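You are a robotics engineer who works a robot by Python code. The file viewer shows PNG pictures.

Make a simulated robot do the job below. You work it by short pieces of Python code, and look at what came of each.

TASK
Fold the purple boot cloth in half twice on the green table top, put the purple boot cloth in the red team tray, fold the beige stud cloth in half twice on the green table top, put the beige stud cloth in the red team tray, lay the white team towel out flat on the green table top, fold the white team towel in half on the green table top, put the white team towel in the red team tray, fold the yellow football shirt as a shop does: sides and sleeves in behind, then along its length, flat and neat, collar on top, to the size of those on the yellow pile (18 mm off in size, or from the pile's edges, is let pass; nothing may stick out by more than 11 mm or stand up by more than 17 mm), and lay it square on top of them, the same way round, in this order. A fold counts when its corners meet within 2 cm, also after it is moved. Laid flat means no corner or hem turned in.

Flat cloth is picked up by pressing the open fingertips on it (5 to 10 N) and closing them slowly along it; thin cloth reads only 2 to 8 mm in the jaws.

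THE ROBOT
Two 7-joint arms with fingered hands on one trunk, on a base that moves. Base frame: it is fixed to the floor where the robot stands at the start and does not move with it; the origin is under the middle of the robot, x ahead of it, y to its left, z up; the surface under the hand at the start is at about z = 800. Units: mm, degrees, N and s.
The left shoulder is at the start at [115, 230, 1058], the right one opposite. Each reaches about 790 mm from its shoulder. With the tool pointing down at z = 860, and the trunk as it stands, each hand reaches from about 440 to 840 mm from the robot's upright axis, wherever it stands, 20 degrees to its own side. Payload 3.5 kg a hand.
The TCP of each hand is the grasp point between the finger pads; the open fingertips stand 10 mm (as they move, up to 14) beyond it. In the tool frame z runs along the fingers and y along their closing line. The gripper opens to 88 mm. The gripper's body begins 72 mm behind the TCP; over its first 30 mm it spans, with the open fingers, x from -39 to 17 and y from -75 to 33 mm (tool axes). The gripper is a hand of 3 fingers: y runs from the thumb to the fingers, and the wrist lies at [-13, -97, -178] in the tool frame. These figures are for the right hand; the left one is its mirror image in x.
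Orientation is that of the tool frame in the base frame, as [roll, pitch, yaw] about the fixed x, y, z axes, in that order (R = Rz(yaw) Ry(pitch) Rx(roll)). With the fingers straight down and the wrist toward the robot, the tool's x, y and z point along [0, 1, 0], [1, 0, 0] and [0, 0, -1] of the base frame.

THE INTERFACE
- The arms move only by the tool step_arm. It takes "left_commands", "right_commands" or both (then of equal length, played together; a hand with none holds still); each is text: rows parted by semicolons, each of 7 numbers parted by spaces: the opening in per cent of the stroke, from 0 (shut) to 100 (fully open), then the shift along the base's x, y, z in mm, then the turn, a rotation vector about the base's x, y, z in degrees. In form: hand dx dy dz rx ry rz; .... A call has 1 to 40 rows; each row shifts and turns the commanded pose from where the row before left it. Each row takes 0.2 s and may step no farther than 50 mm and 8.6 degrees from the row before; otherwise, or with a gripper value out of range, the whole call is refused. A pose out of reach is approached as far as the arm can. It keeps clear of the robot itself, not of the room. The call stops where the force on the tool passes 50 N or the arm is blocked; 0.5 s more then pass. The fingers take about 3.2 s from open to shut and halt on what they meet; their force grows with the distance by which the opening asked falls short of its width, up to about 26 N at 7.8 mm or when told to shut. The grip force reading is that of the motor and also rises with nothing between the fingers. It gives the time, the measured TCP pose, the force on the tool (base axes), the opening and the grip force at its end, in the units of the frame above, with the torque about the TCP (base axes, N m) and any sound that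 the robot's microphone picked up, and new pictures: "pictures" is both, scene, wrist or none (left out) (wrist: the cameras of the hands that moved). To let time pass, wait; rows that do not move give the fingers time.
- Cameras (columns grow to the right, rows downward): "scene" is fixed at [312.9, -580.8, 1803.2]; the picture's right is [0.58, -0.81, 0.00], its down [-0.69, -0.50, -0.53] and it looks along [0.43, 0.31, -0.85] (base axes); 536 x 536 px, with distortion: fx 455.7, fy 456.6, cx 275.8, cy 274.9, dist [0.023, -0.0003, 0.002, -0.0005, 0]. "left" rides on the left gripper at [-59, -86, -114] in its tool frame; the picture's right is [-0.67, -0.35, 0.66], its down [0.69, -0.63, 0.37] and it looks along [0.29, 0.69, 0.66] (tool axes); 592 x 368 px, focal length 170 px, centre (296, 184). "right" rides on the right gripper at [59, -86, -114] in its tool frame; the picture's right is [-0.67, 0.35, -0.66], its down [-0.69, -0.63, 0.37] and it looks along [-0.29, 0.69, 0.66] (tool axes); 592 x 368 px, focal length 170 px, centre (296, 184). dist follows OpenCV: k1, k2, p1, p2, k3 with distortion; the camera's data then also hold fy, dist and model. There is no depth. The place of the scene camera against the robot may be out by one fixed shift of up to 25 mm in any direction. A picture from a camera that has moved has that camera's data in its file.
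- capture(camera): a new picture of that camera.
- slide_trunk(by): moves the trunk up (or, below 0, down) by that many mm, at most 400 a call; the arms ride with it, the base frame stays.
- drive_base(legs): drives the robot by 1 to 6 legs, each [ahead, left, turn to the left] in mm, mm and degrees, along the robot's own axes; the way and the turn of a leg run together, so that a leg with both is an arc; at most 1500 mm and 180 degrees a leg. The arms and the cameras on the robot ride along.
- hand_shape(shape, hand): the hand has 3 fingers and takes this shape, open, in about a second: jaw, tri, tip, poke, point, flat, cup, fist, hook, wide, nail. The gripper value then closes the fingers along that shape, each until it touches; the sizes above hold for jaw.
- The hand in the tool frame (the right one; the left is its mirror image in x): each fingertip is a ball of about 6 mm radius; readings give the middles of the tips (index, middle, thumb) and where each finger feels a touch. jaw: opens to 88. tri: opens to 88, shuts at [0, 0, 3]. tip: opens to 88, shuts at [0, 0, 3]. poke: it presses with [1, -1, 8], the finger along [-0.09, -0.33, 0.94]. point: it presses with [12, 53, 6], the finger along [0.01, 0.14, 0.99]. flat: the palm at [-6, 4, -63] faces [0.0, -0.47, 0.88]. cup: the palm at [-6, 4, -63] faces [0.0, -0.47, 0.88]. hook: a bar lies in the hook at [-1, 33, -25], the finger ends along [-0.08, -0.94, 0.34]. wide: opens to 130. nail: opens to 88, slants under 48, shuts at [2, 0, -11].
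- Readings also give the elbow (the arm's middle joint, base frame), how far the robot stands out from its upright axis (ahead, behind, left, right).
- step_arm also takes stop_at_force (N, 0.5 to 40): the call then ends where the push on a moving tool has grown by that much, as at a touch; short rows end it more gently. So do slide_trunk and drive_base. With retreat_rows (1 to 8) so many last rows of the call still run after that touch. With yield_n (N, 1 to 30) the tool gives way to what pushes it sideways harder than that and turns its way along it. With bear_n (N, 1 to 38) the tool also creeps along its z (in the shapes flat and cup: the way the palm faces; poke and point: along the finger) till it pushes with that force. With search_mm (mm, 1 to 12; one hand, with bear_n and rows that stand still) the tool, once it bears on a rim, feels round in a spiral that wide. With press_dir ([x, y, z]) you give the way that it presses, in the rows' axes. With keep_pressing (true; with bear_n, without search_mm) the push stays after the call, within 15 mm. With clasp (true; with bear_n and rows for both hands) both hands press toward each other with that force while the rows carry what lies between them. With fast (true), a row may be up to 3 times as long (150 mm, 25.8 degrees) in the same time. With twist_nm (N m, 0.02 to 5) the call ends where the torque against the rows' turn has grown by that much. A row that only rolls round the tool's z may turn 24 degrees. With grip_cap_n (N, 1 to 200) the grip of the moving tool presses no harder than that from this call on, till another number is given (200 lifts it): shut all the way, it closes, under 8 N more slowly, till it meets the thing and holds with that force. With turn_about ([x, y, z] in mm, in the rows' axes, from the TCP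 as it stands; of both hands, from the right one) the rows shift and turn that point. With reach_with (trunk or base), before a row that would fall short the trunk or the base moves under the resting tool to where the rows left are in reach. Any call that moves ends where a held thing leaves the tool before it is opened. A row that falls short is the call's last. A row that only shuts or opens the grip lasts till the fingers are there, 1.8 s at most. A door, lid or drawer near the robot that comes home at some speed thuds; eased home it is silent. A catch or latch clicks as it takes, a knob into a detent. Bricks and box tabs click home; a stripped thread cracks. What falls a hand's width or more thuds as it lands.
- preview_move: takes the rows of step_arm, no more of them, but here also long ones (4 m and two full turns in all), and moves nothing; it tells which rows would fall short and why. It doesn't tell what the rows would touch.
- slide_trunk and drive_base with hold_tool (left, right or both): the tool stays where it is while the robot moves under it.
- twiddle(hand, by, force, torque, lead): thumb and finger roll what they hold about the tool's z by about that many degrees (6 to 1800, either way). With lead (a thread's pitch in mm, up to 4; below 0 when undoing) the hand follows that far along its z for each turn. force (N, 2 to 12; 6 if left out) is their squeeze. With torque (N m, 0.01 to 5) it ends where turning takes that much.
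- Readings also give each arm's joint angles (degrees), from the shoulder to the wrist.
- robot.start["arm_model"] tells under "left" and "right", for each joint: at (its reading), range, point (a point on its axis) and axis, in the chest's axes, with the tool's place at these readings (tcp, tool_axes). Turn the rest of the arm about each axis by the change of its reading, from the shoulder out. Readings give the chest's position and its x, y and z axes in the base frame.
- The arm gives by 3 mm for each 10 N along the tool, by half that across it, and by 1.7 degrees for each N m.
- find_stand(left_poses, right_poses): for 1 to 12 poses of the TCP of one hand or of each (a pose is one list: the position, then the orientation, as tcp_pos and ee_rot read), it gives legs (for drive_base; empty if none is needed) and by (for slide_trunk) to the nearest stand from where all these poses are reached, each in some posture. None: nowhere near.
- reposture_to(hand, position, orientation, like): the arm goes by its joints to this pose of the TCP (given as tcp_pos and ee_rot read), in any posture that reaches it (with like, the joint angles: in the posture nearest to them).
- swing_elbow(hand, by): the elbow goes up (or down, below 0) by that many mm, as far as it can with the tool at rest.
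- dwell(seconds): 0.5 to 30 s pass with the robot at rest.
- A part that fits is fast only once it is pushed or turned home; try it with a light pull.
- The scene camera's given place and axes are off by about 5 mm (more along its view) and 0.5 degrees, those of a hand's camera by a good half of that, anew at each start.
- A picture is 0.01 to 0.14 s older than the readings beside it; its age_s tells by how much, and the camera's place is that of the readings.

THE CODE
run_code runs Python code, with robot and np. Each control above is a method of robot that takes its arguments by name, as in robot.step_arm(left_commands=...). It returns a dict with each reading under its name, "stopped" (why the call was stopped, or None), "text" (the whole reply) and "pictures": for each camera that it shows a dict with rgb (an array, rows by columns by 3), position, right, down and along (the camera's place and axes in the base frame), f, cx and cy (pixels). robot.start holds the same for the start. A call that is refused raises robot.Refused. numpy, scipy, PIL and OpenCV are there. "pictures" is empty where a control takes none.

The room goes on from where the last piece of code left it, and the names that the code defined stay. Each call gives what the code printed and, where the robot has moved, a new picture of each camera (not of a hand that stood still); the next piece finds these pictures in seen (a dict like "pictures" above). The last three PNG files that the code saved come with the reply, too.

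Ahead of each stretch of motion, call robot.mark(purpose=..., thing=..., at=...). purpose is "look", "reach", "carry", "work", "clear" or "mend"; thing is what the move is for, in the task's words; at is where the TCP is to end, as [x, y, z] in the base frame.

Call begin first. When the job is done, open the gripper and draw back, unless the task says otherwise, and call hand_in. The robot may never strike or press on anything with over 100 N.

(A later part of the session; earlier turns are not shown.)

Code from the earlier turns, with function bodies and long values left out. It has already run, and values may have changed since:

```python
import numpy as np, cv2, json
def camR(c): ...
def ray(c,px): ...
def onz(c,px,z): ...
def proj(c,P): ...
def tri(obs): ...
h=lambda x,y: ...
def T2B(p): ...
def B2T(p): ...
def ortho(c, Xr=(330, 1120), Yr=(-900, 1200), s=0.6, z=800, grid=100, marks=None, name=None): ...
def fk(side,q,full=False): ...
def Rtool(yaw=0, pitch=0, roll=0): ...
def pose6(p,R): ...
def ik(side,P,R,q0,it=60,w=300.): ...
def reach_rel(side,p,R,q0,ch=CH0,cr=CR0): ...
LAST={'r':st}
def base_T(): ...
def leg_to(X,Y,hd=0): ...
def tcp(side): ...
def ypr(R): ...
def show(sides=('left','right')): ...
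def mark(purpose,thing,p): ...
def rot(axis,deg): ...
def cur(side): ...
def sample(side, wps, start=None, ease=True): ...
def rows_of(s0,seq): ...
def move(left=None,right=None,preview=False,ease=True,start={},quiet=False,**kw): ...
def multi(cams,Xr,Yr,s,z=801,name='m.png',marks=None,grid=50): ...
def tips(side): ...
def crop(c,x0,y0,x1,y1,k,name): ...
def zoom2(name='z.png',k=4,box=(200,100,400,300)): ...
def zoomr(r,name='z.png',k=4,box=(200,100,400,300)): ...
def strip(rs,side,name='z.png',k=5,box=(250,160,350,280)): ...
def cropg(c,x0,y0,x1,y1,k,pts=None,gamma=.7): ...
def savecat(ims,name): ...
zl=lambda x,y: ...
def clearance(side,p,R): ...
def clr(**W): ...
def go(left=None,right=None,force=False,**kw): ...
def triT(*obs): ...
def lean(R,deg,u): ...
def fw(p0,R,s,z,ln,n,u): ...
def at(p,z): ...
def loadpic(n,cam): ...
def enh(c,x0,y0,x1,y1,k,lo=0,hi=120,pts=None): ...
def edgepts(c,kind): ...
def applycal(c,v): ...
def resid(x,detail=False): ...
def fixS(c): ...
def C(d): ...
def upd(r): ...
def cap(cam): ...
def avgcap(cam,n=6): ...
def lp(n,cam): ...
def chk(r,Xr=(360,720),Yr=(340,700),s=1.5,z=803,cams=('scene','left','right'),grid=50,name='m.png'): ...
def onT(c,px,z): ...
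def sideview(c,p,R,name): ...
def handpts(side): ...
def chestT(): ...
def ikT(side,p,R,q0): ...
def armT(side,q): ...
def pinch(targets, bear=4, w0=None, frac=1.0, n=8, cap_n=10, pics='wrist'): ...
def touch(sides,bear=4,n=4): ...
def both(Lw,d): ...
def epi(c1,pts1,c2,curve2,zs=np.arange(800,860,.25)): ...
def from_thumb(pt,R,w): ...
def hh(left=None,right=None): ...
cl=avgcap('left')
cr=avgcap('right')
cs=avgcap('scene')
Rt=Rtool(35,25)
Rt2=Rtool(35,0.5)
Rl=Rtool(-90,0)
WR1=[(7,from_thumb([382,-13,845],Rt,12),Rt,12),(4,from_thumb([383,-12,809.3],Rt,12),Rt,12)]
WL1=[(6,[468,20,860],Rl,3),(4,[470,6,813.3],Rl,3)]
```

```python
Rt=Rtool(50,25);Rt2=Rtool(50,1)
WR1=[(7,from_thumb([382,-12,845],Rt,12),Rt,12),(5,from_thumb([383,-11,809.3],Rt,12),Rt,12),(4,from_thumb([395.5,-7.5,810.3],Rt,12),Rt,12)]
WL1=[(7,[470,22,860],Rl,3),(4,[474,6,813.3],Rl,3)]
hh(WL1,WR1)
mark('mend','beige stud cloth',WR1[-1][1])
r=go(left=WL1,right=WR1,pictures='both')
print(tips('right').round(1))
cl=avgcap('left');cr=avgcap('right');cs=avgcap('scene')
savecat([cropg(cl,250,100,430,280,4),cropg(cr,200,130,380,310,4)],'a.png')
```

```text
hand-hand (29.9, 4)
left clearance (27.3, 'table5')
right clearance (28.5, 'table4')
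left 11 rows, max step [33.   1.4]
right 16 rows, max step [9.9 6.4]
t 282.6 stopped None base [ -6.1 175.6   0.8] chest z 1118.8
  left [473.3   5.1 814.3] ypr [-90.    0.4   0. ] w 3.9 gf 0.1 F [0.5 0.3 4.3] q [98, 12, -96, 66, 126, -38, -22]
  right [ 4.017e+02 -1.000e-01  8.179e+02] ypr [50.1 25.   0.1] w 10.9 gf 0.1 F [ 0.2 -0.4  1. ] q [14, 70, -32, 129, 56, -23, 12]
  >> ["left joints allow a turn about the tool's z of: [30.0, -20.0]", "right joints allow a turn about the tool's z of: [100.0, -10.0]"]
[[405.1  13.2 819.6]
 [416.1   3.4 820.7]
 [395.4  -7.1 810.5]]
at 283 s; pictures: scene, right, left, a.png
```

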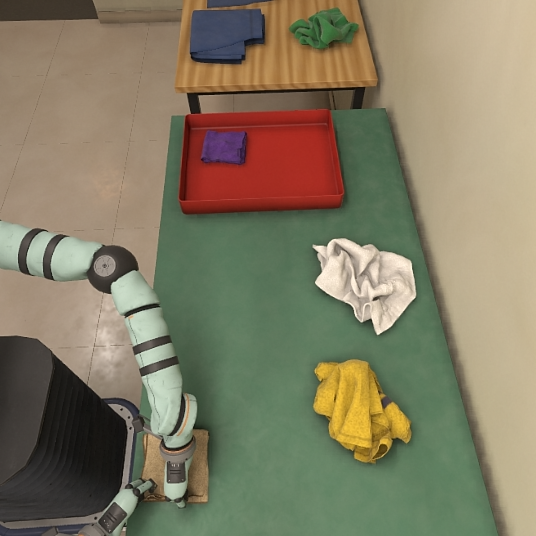

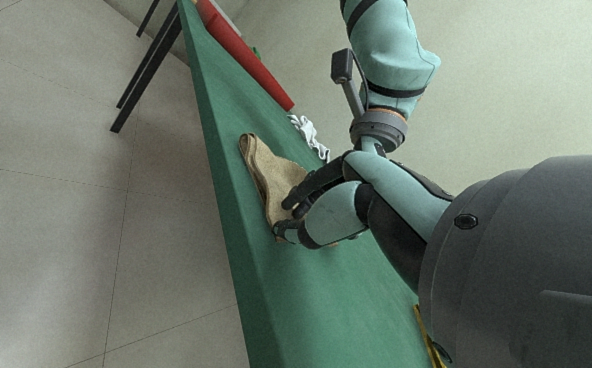

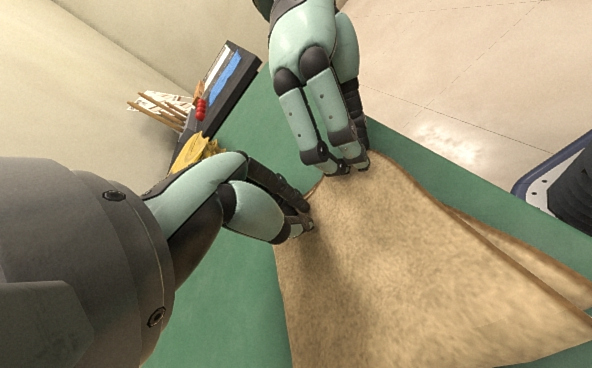

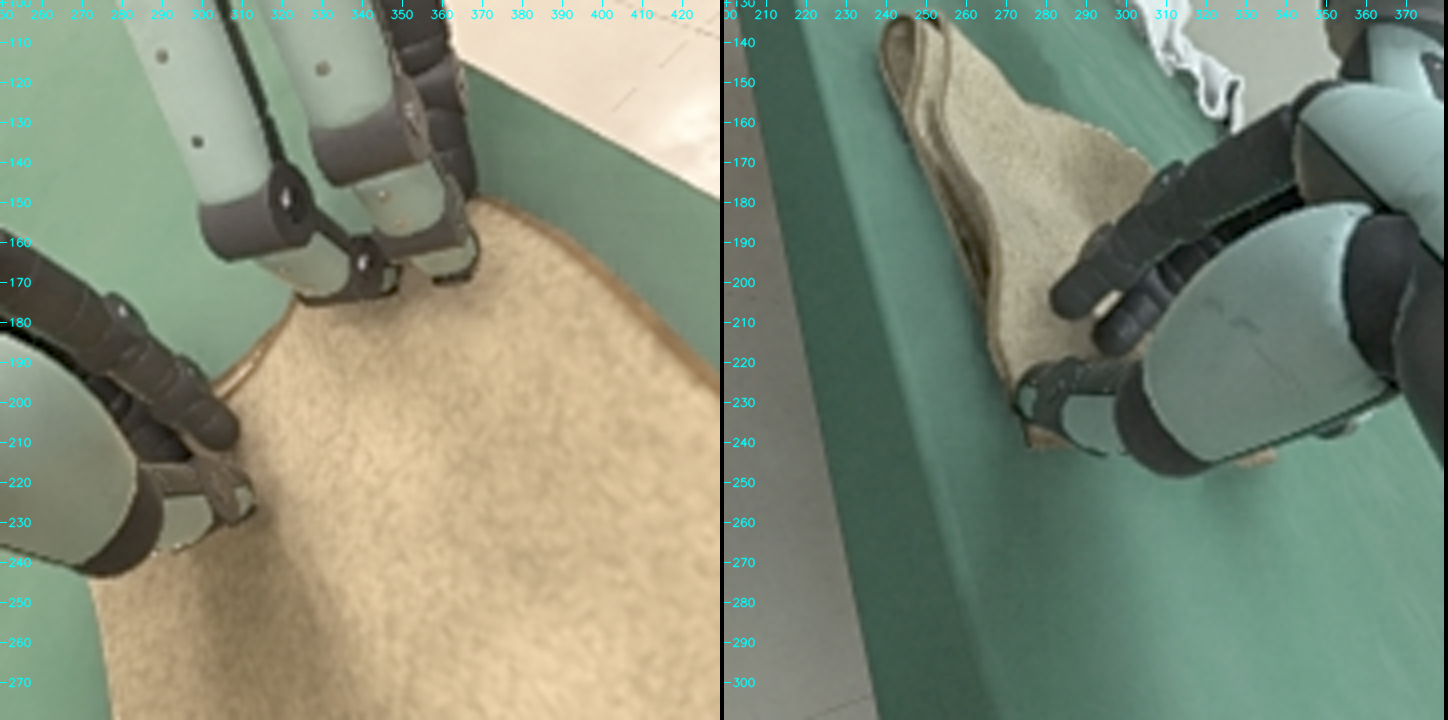

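```python
mark('mend','beige stud cloth',[545,4,850])
r=go(right=[(4,from_thumb([395.5,-7.5,809.8],Rt2,12),Rt2,12)])
print(tips('right').round(1))
r=go(left=[(2,[477,5,815.6],Rl,3),(8,[540,1,816],Rl,3),(3,[530,15,858],Rtool(-86,0),3)])
r=go(right=[(3,[402,-6,850],Rtool(58,2),12)],pictures='both')
cl=avgcap('left');cr=avgcap('right');cs=avgcap('scene')
savecat([cropg(cl,290,110,470,290,4),cropg(cr,220,150,380,310,5)],'a.png')
multi([cs,cl,cr],(360,600),(-60,210),2.3,z=808,marks=list(tips('left'))+list(tips('right')))
```

```text
right clearance (27.4, 'table5')
right 4 rows, max step [1.9 6. ]
t 283.9 stopped None base [ -6.1 175.6   0.7] chest z 1118.8
  right [403.3   1.7 813.7] ypr [50.1  1.   0.2] w 11.3 gf 0.2 F [ 1.2 -0.2  3.2] q [35, 68, -42, 130, 72, -61, 32]
  >> ["right joints allow a turn about the tool's z of: [80.0, -120.0]"]
[[406.4  14.7 810.2]
 [417.7   5.3 811.4]
 [395.   -8.5 810. ]]
left clearance (28.9, 'table5')
left 13 rows, max step [21.8  1.3]
t 287.7 stopped None base [ -6.1 175.6   0.8] chest z 1118.0
  left [530.3  16.2 857.5] ypr [-86.4  -0.4   0.3] w 3.1 gf 0.1 F [-0.3 -0.2  1.9] q [100, 12, -91, 54, 133, -49, -24]
  >> ["left joints allow a turn about the tool's z of: [20.0, -30.0]"]
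right clearance (37.4, 'table5')
right 3 rows, max step [18.2  2.7]
t 288.6 stopped stopped in row 3 (right hand): the held thing left the tool; the commanded pose is now the measured one base [ -6.1 175.6   0.8] chest z 1118.0
  right [401.9  -4.9 845.5] ypr [56.7  1.8 -0.2] w 11.3 gf 0.1 F [ 0.4 -0.8  1.3] q [38, 74, -41, 131, 83, -58, 21]
  >> ["right joints allow a turn about the tool's z of: [80.0, -130.0]", 'stopped in row 3 (right hand): the held thing left the tool; the commanded pose is now the measured one']
at 289 s; pictures: scene, right, left, a.png, m.png
```

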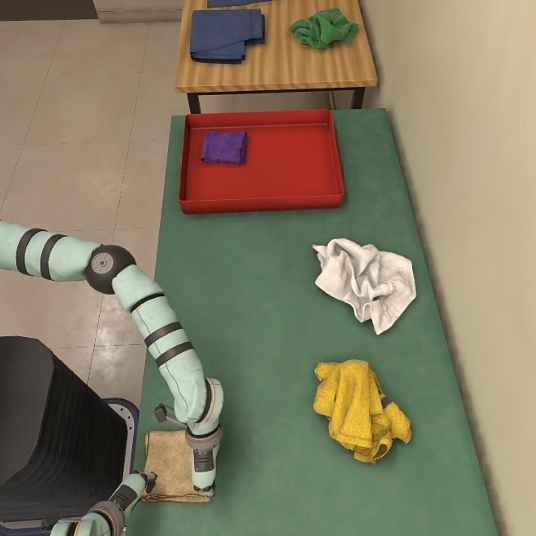

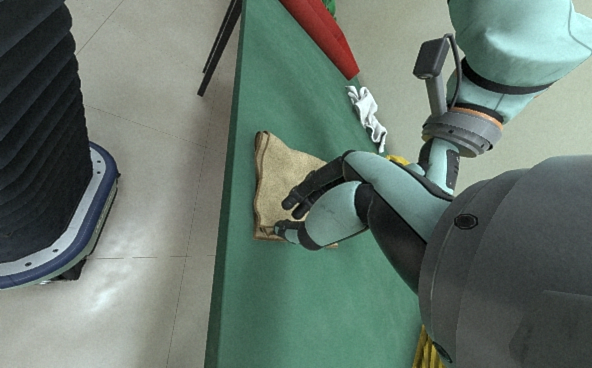

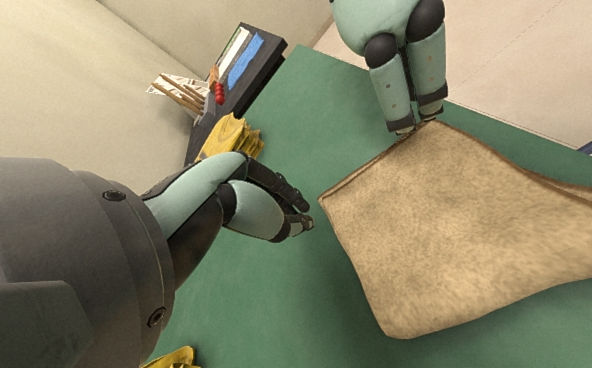

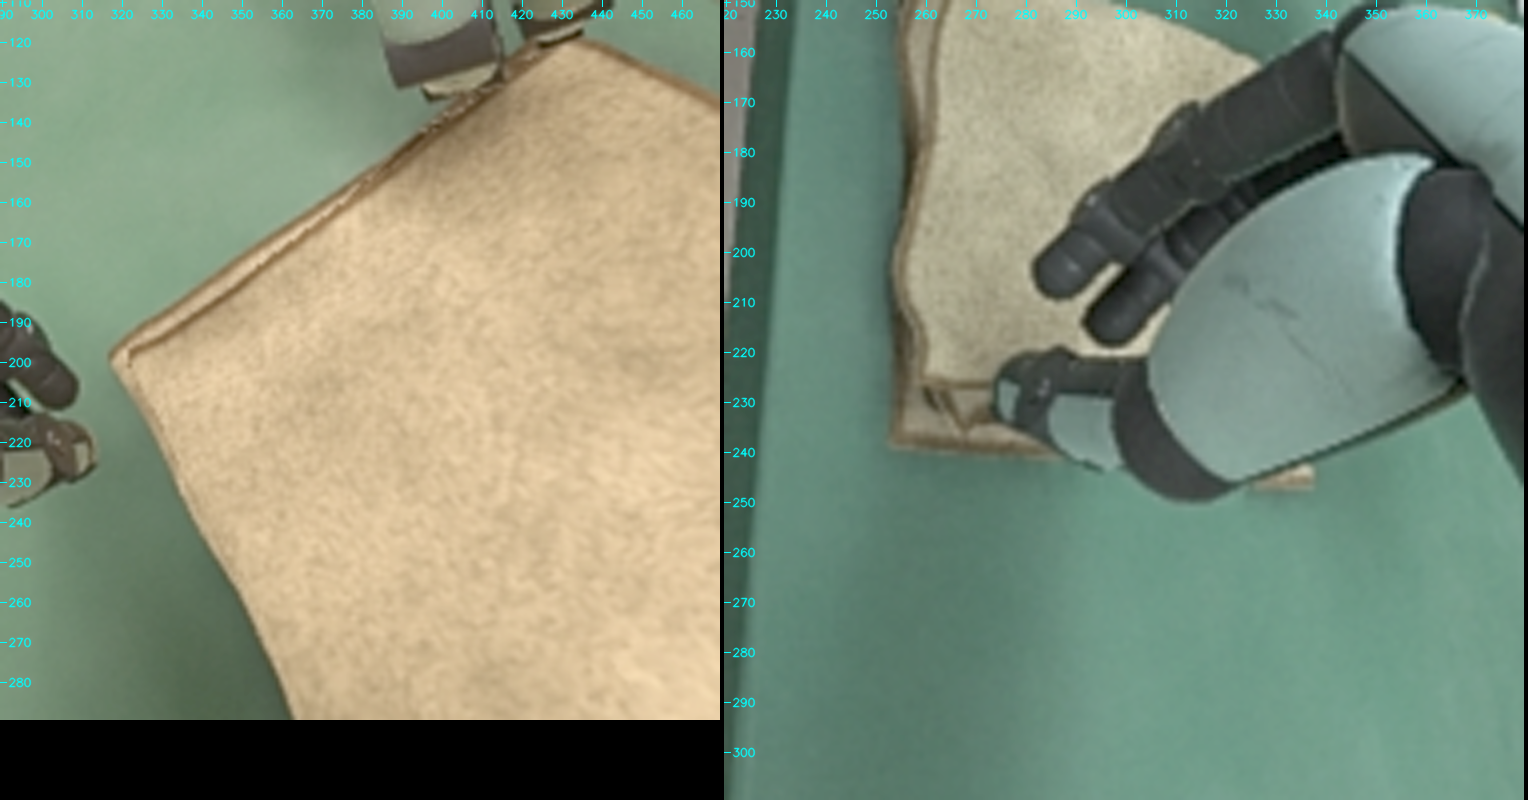

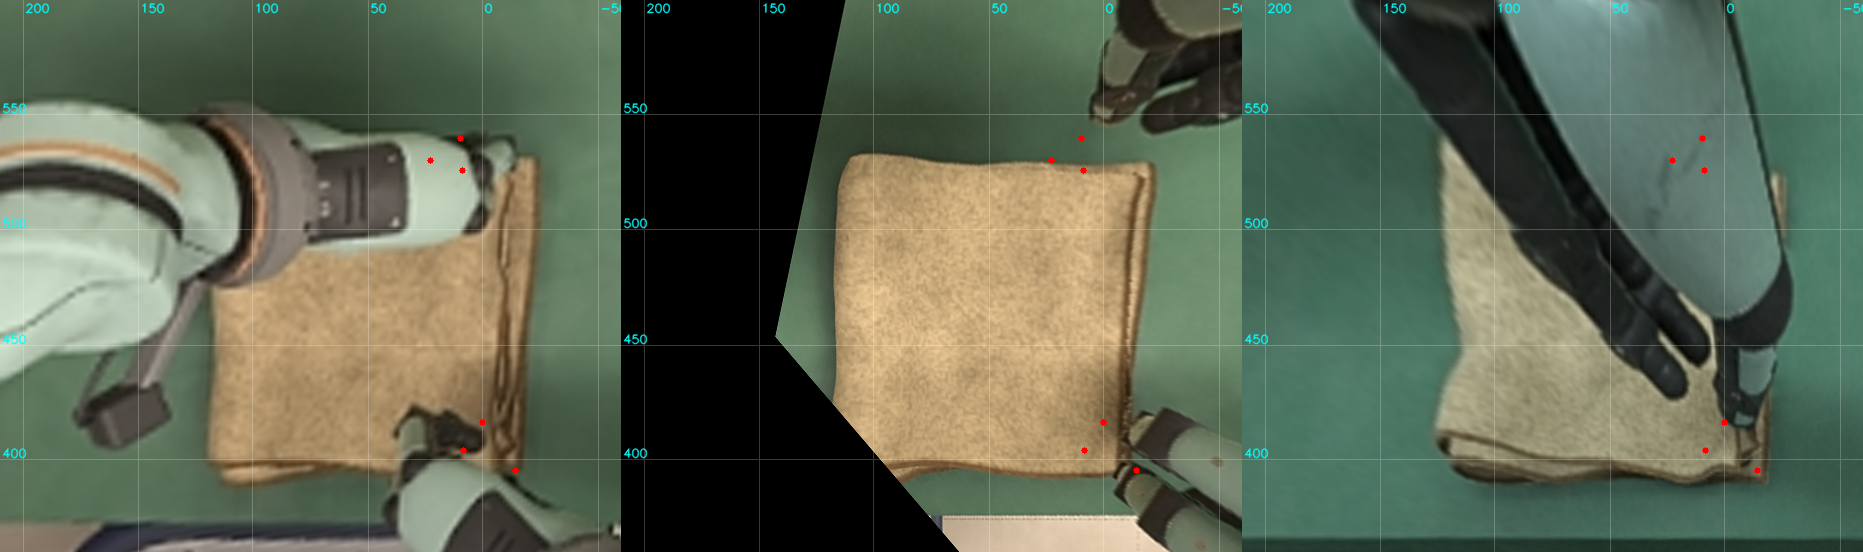

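```python
RLs=Rtool(-92,10);RRs=Rtool(90,-10)
PL=np.array([512,109,814.]);PR=np.array([416,113,814.])
WL=[(5,at(PL+[0,-8,0],856),RLs,28),(4,at(PL,814.5),RLs,28)]
WR=[(5,at(PR+[0,-12,0],856),RRs,28),(4,at(PR,814.5),RRs,28)]
hh(WL,WR)
mark('reach','beige stud cloth',PL)
r=go(left=WL,right=WR,pictures='both')
print(tips('left').round(1),tips('right').round(1))
ps=r['pictures'];zoomr(r,'a.png',4,(200,130,420,330))
```

```text
hand-hand (43.5, 8)
left clearance (34.0, 'table5')
right clearance (22.2, 'table5')
left 9 rows, max step [25.   2.4]
right 9 rows, max step [30.6  7.1]
t 291.5 stopped None base [ -6.1 175.6   0.8] chest z 1117.7
  left [511.7 110.  814.7] ypr [-91.7  10.1   0.1] w 28.5 gf 0.0 F [0.5 0.8 3.1] q [84, 31, -83, 75, 131, -43, -42]
  right [416.  113.8 814.3] ypr [89.8 -9.8  0. ] w 26.9 gf 0.0 F [ 0.6 -0.1  1.8] q [62, 47, -59, 111, 99, -80, 4]
  >> ["left joints allow a turn about the tool's z of: [50.0, -20.0]", "right joints allow a turn about the tool's z of: [100.0, -80.0]"]
[[506.3  90.3 816.3]
 [520.2  90.1 815.3]
 [512.1 130.5 808.5]] [[411.1 132.5 807.2]
 [425.2 133.4 808. ]
 [416.5  93.7 816.2]]
at 292 s; pictures: scene, right, left, a.png
```

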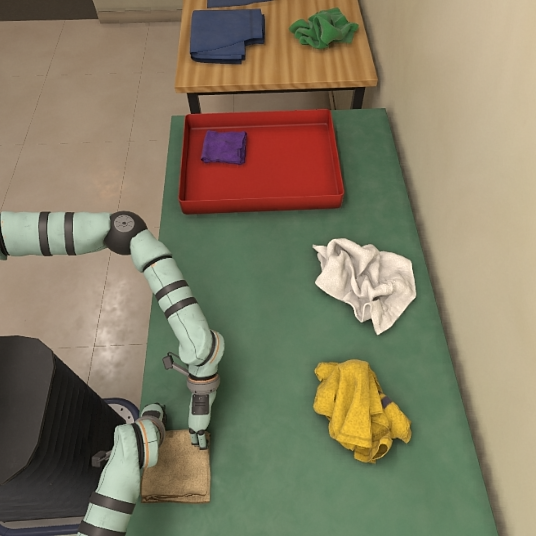

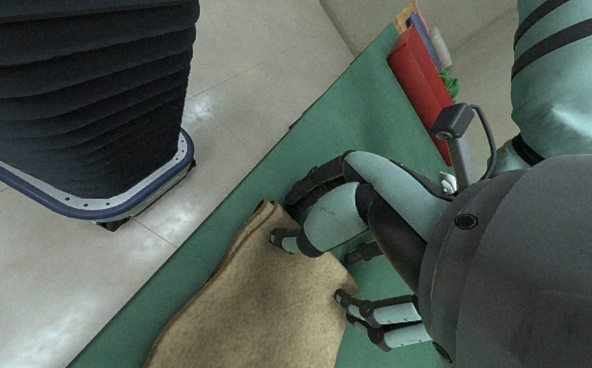

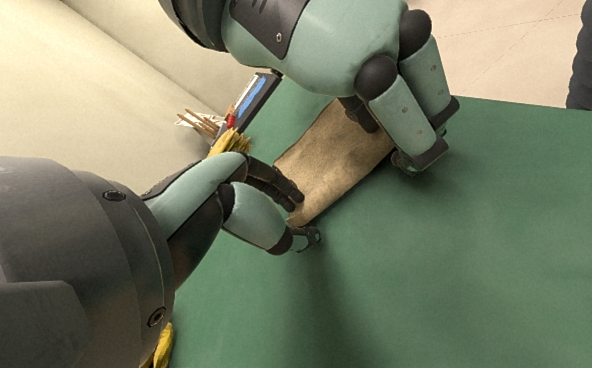

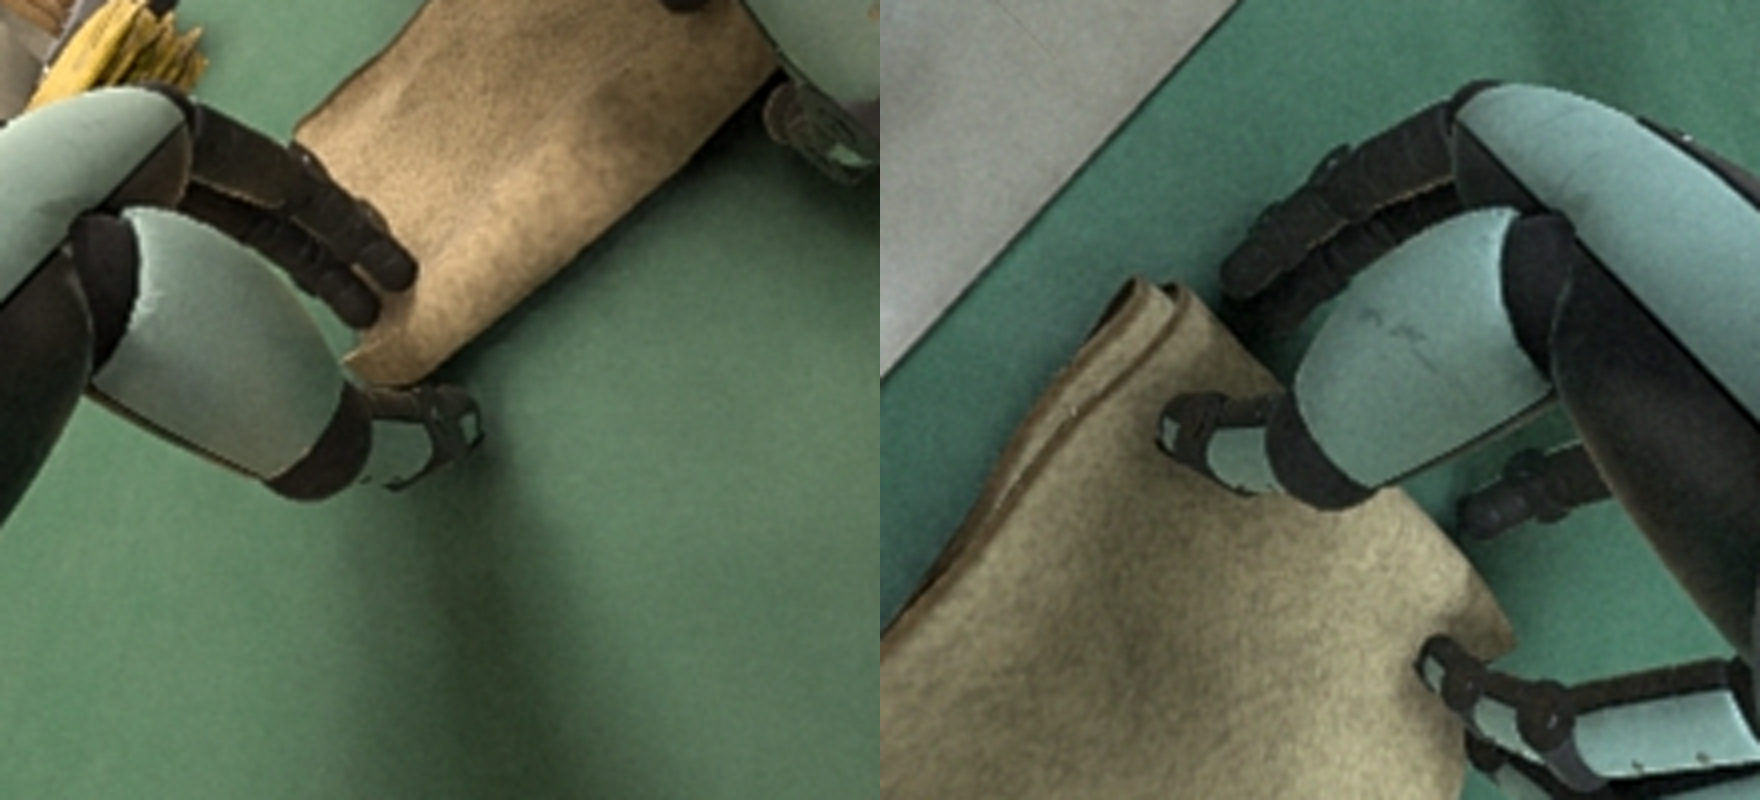

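```python
r=pinch({'left':+1,'right':-1},bear=4,cap_n=10)
zoomr(r,'a.png',4,(200,130,420,330))
```

```text
left 11 rows, max step [1.5 0. ]
right 11 rows, max step [1.5 0. ]
t 294.2 stopped None base [ -6.1 175.6   0.8] chest z 1117.7
  left [512.   96.8 813.5] ypr [-91.7  10.1   0.1] w 8.6 gf 10.1 F [-0.3  3.2  4.6] q [84, 29, -83, 73, 130, -43, -42]
  right [415.4 101.1 811.3] ypr [89.8 -9.8  0. ] w 8.2 gf 9.5 F [ 0.9 -0.5  3.3] q [61, 49, -59, 112, 99, -79, 2]
  >> ["left joints allow a turn about the tool's z of: [50.0, -20.0]", "right joints allow a turn about the tool's z of: [100.0, -80.0]"]
left [[-5.7, 8.0, 3.1], [8.8, 9.5, 2.7], [-1.7, -6.0, 0.6]]
right [[5.5, 7.3, 3.3], [-8.9, 8.7, 2.4], [-0.6, -6.4, 1.4]]
at 294 s; pictures: scene, right, left, a.png
```

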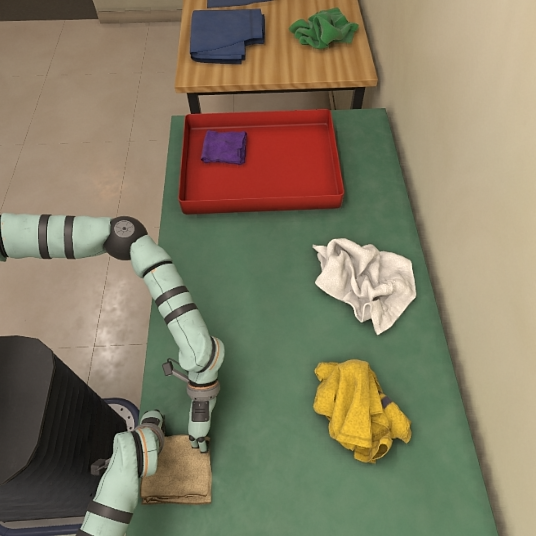

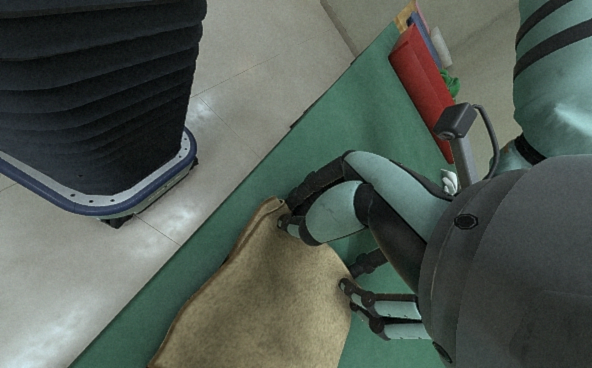

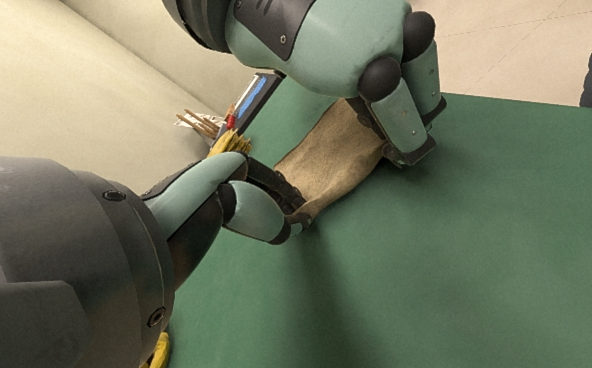

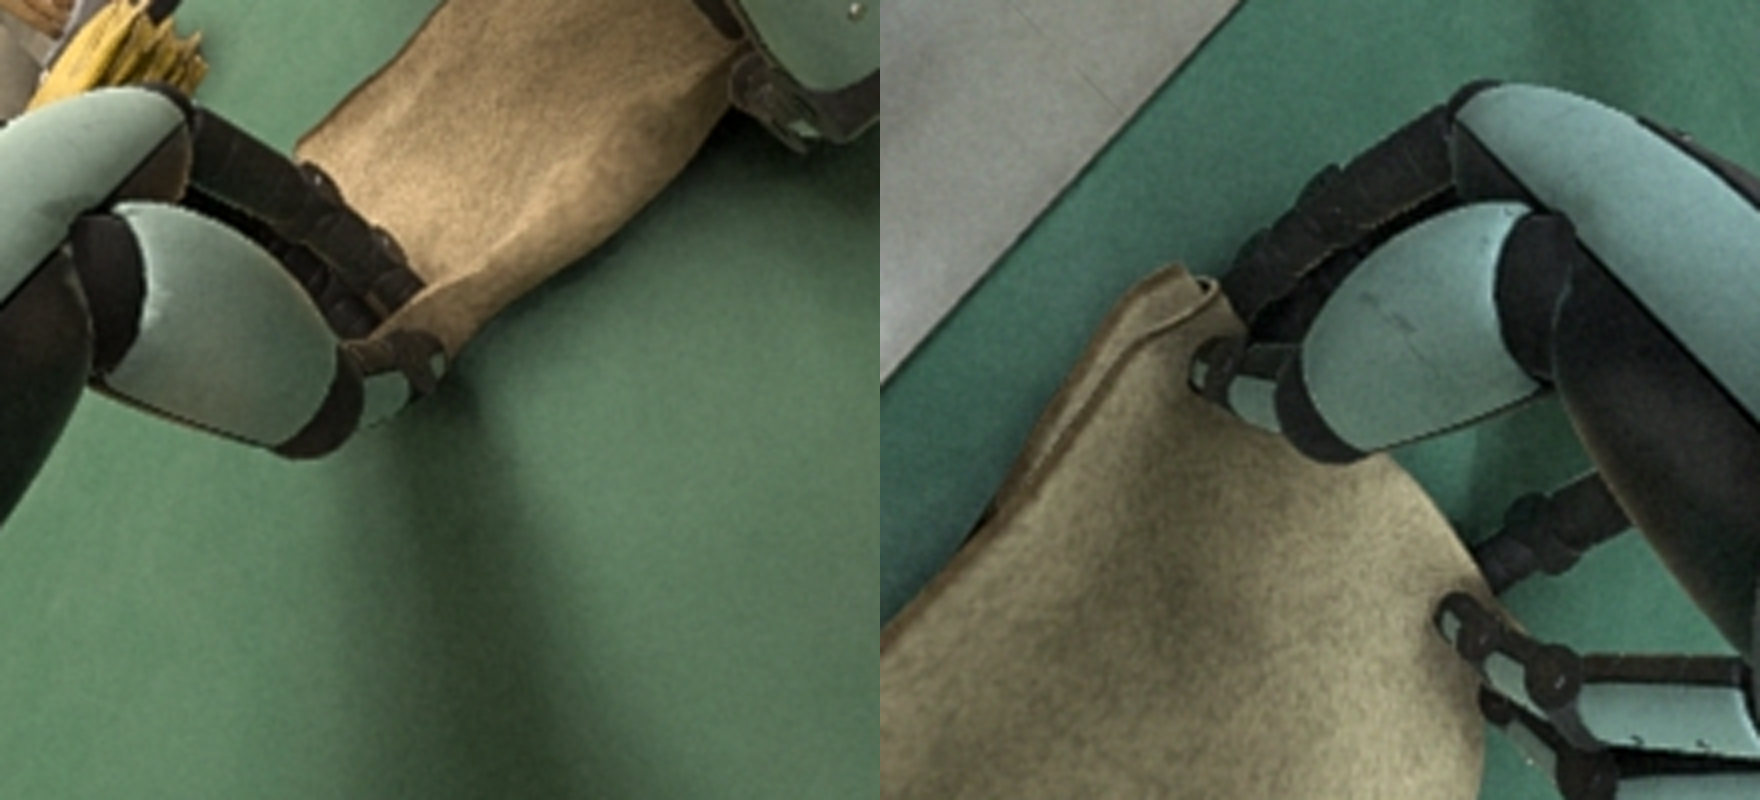

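```python
RLc=Rtool(-92,-2);RRc=Rtool(90,2)
WL=[(4,[512,84,858],Rtool(-92,5),0),(4,[514,52,925],RLc,0),(5,[520,66,1005],RLc,0)]
WR=[(4,[415.4,88,856],Rtool(90,-5),0),(4,[417,56,923],RRc,0),(5,[423,70,1003],RRc,0)]
hh(WL,WR)
mark('carry','beige stud cloth',WL[-1][1])
r=go(left=WL,right=WR,pictures='both')
zoomr(r,'a.png',3,(170,130,470,368))
```

```text
hand-hand (43.8, 0)
left clearance (36.9, 'table5')
right clearance (24.4, 'table5')
left 13 rows, max step [21.5  1.8]
right 13 rows, max step [21.5  1.8]
t 297.4 stopped None base [ -6.1 175.6   0.8] chest z 1118.5
  left [ 520.4   65.3 1004.2] ypr [-92.2  -1.8  -0.3] w 6.2 gf 9.9 F [-0.7 -0.4  1.7] q [111, 27, -84, 67, 144, -67, -19]
  right [ 423.3   69.1 1002.6] ypr [90.2  1.8 -0.3] w 8.2 gf 10.0 F [-0.3 -0.   0.3] q [73, 65, -44, 117, 131, -82, -1]
  >> ["left joints allow a turn about the tool's z of: [30.0, -80.0]", "right joints allow a turn about the tool's z of: [180.0, -50.0]"]
at 298 s; pictures: scene, right, left, a.png
```

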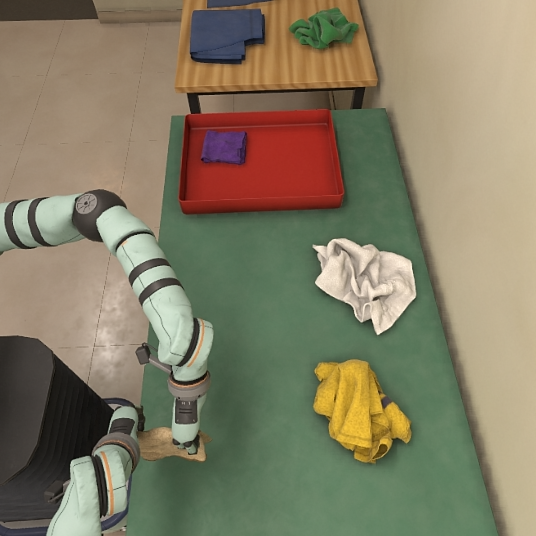

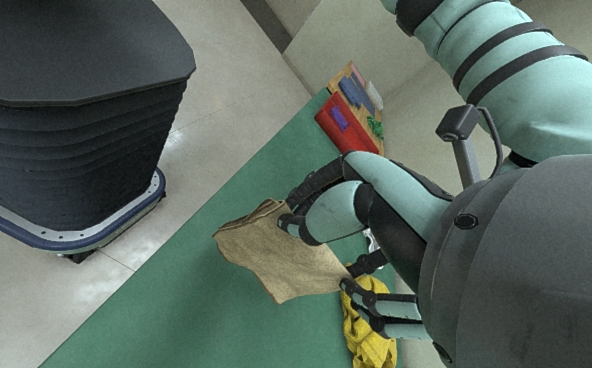

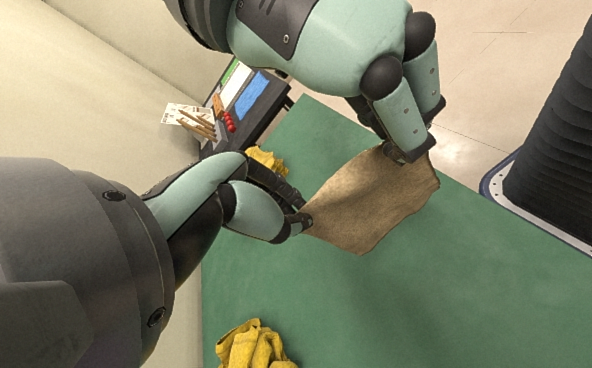

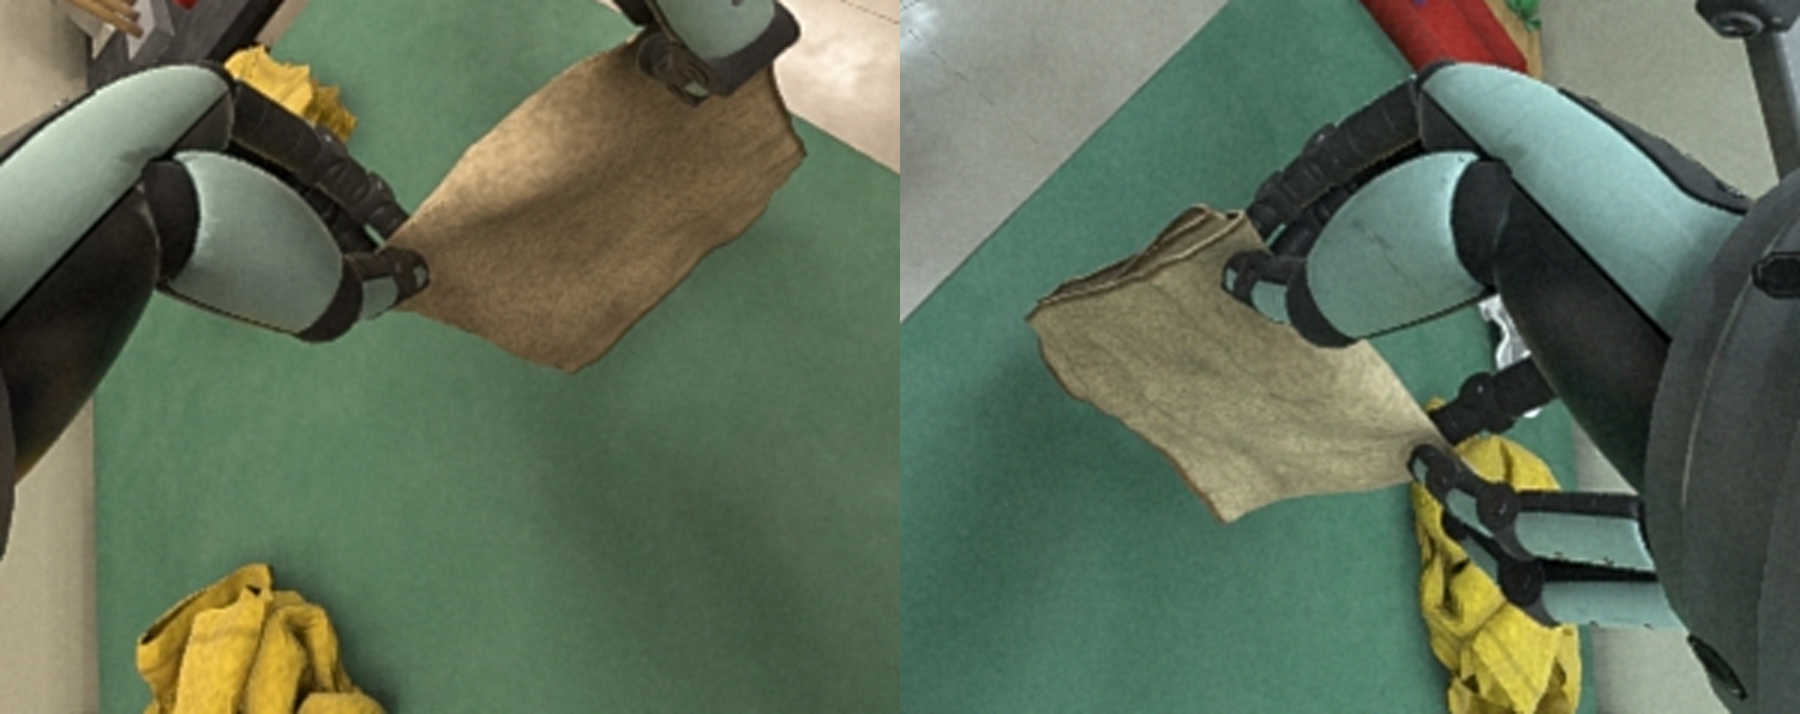

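```python
mark('carry','beige stud cloth',[581,748,1004])
lg=leg_to(55,858,0);print(lg)
r=upd(robot.drive_base(legs=[lg]));show()
cl=avgcap('left');cr=avgcap('right');cs=avgcap('scene')
savecat([cv2.resize(c['rgb'],None,fx=1.6,fy=1.6,interpolation=cv2.INTER_CUBIC) for c in (cl,cr)],'a.png')
```

```text
[65.9, 682.0, -0.8]
t 302.3 stopped None base [ 6.230e+01  8.633e+02 -8.000e-01] chest z 1118.5
  left [ 585.1  740.4 1004.4] ypr [-93.4  -2.1  -0.3] w 6.2 gf 10.1 F [-0.6  1.   1.5] q [111, 27, -84, 67, 144, -67, -18]
  right [ 488.5  746.1 1002.3] ypr [89.1  1.9 -0.3] w 8.2 gf 9.8 F [ 0.5 -0.4  0.4] q [73, 65, -44, 117, 131, -82, -1]
at 305 s; pictures: scene, right, left, a.png
```

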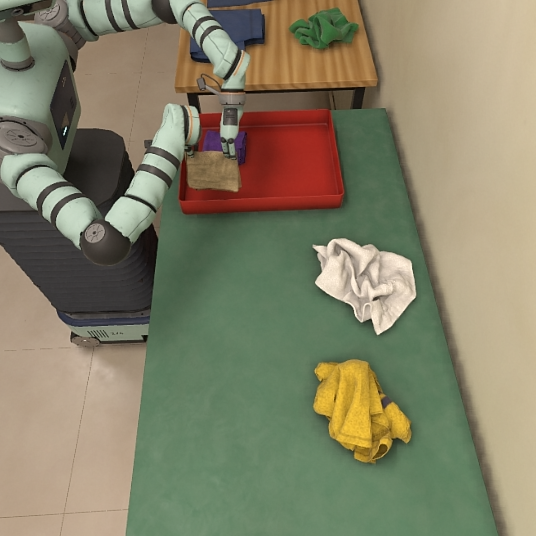

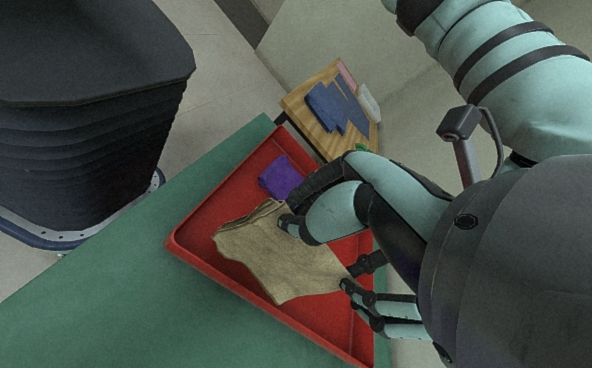

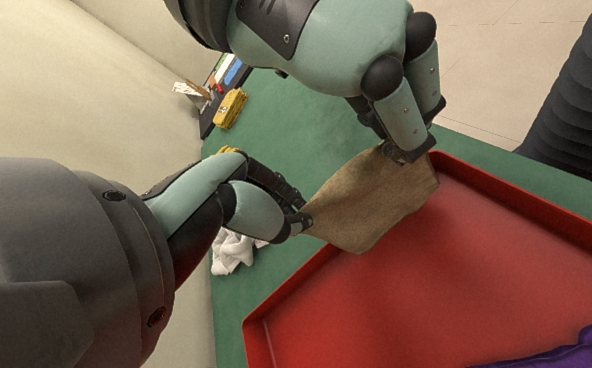

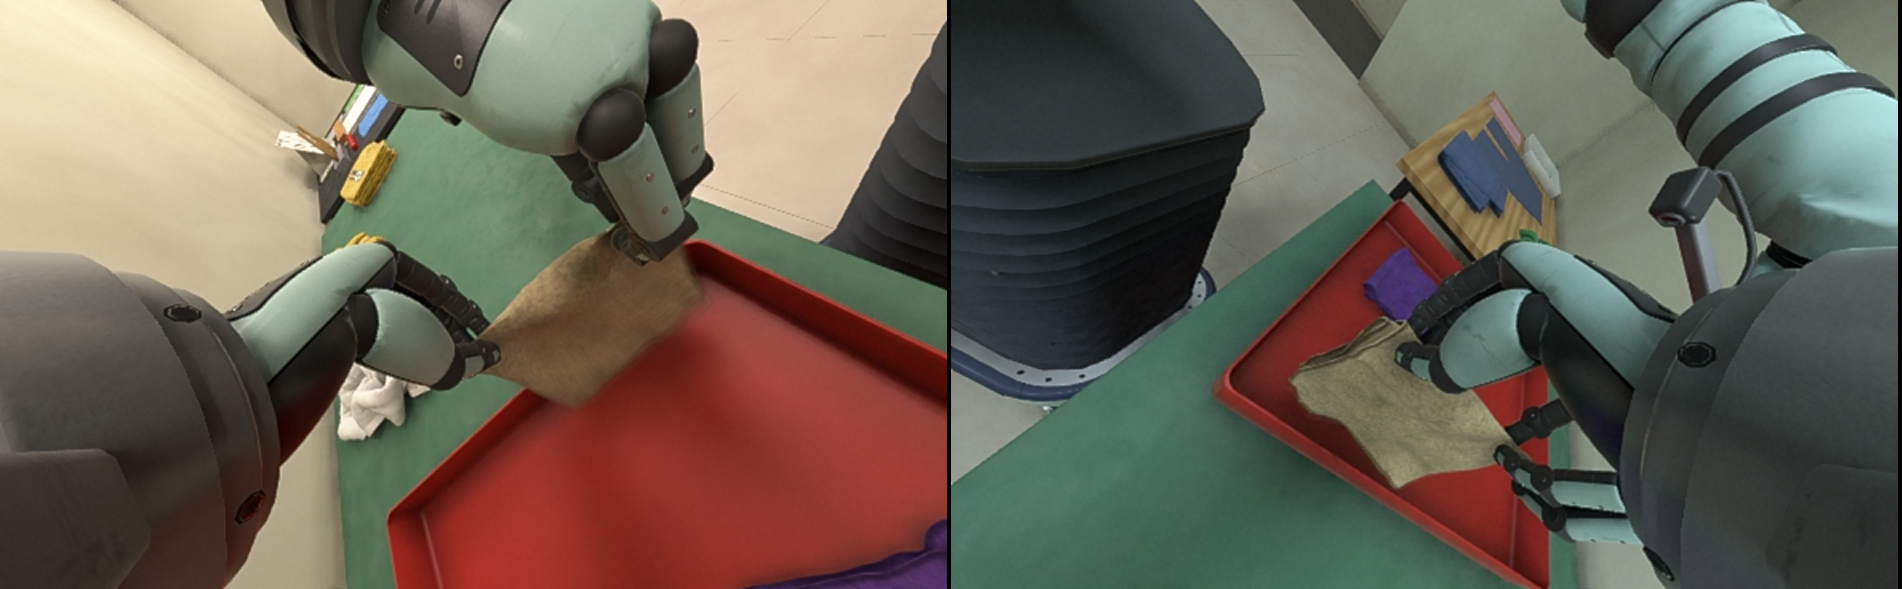

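```python
def lay(X,dY,Rs,zs_off=0):
    P=[(4,738,948),(2,750,921),(3,798,896),(3,836,864),(3,857,832),(2,864,817)]
    return [(n,[X,Y+dY,z+zs_off],R,0) for (n,Y,z),R in zip(P,Rs)]
WL=lay(586,-3,[Rtool(-92,p) for p in (0,2,8,14,18,18)],1.5)
WR=lay(489.3,0,[Rtool(90,p) for p in (0,-2,-6,-10,-12,-12)],-.5)
hh(WL,WR)
mark('carry','beige stud cloth',WL[-1][1])
r=go(left=WL,right=WR,pictures='both')
cl=avgcap('left');cr=avgcap('right');cs=avgcap('scene')
savecat([cv2.resize(c['rgb'],None,fx=1.6,fy=1.6,interpolation=cv2.INTER_CUBIC) for c in (cl,cr)],'a.png')
multi([cs,cl,cr],(430,670),(690,960),2.3,z=810,marks=list(tips('left'))+list(tips('right')))
```

```text
hand-hand (44.1, 3)
left clearance (34.8, 'table4')
right clearance (22.9, 'table5')
left 17 rows, max step [19.6  2. ]
right 17 rows, max step [19.6  1.3]
t 308.4 stopped None base [ 6.220e+01  8.632e+02 -8.000e-01] chest z 1118.7
  left [585.6 863.7 819.6] ypr [-91.8  18.2  -0.1] w 6.2 gf 10.3 F [0. 0. 1.] q [72, 43, -72, 80, 139, -48, -55]
  right [489.2 866.4 816.8] ypr [ 89.9 -12.1  -0.2] w 8.2 gf 10.2 F [ 0.2 -1.   3.3] q [72, 34, -66, 102, 97, -80, 9]
  >> ["left joints allow a turn about the tool's z of: [160.0, -30.0]", "right joints allow a turn about the tool's z of: [110.0, -90.0]"]
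at 308 s; pictures: scene, right, left, a.png, m.png
```

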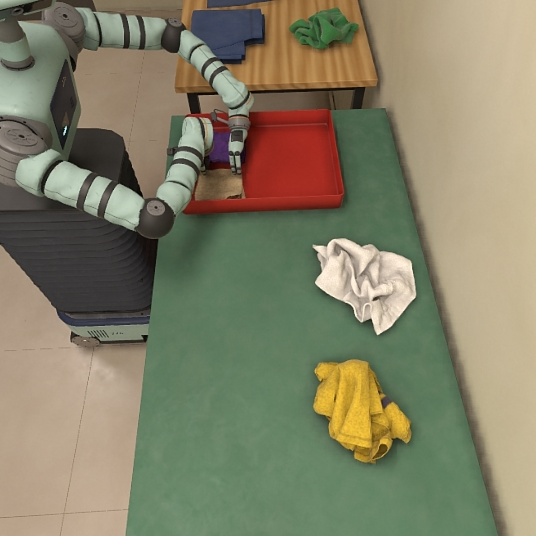

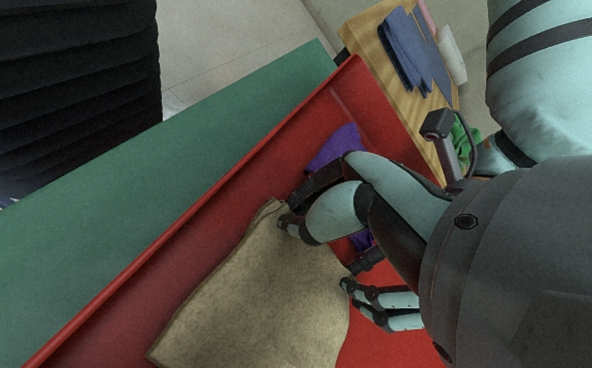

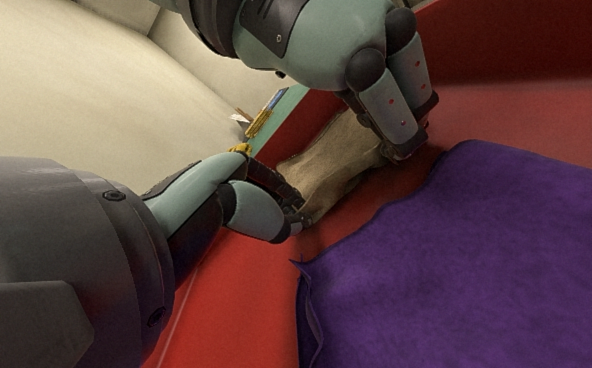

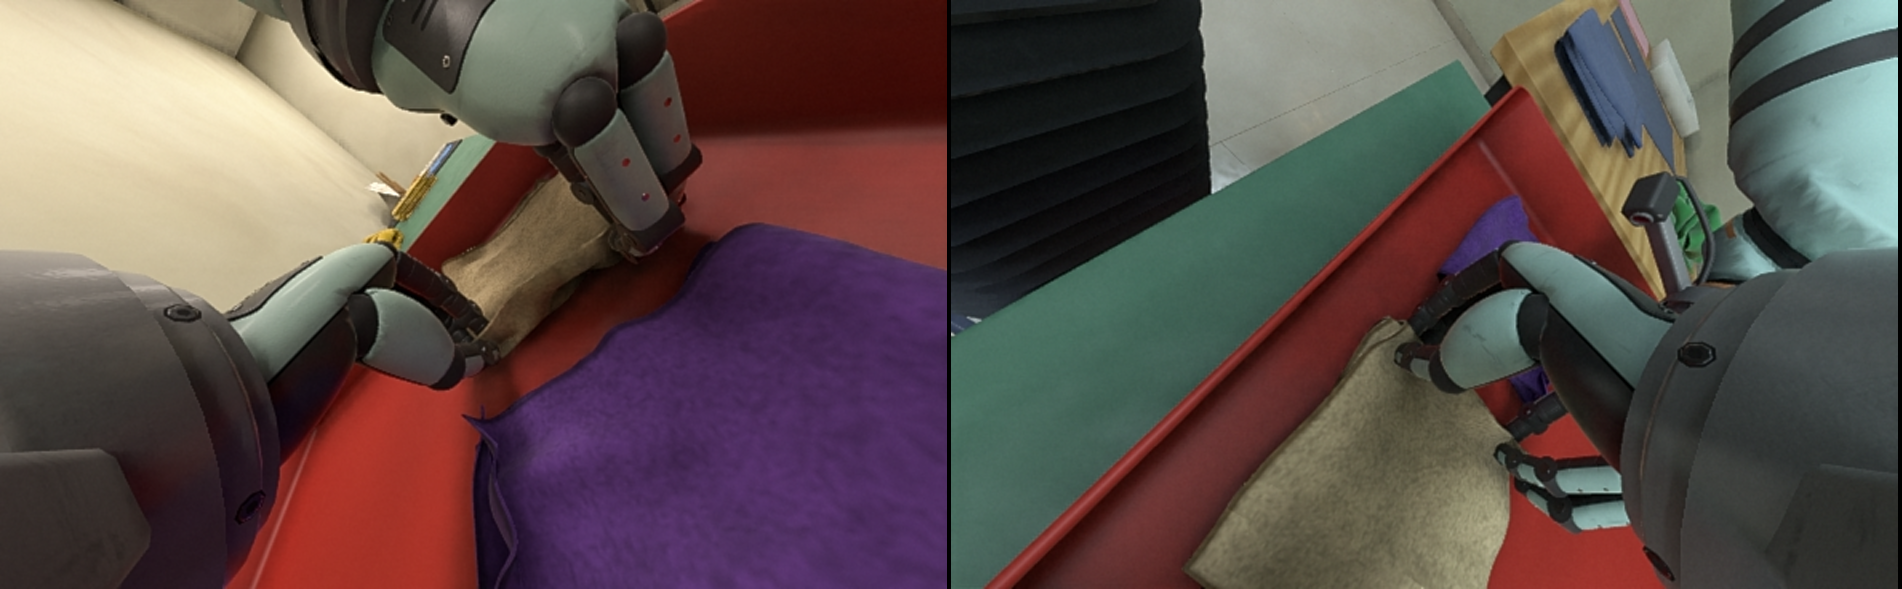

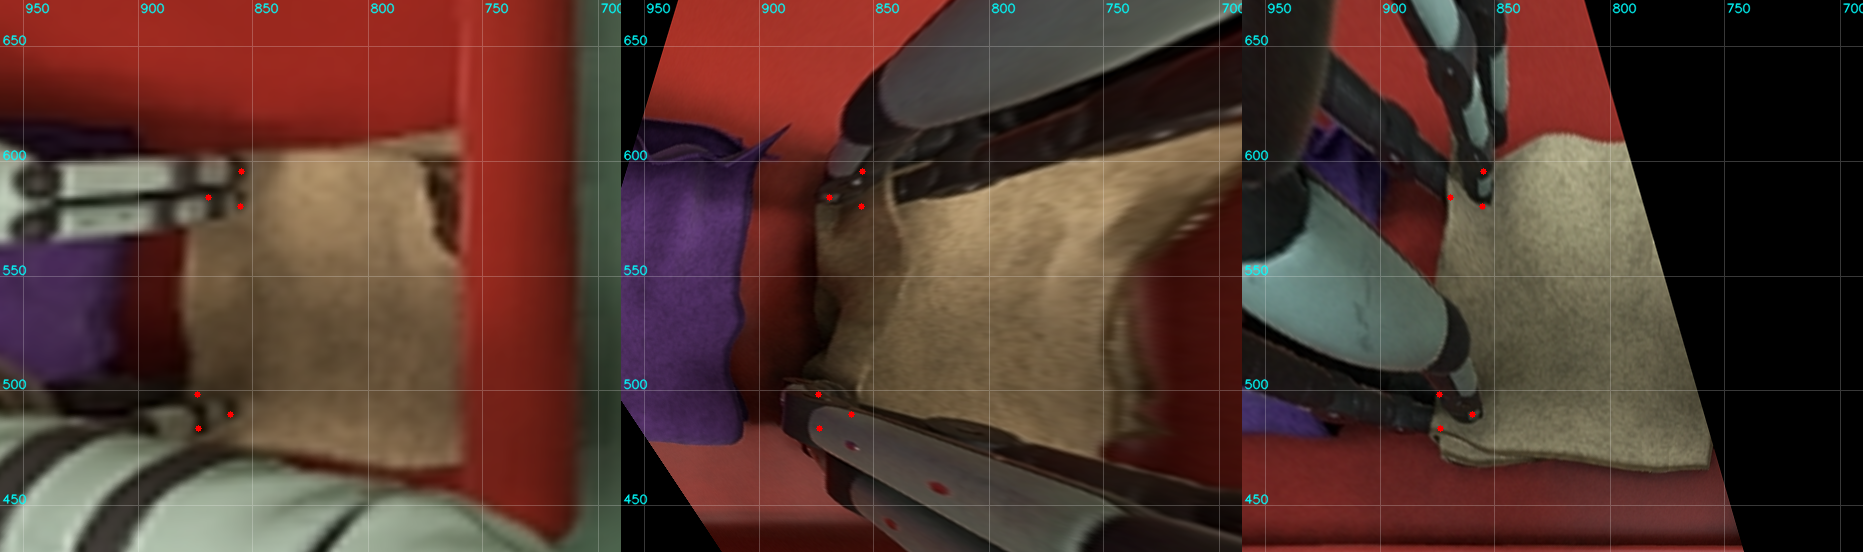

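```python
savecat([cropg(cs,190,160,260,215,12),cropg(cl,260,90,380,230,6)],'a.png')
savecat([cropg(cr,130,268,250,368,8)],'b.png')
```

```text
at 308 s; pictures: a.png, b.png
```

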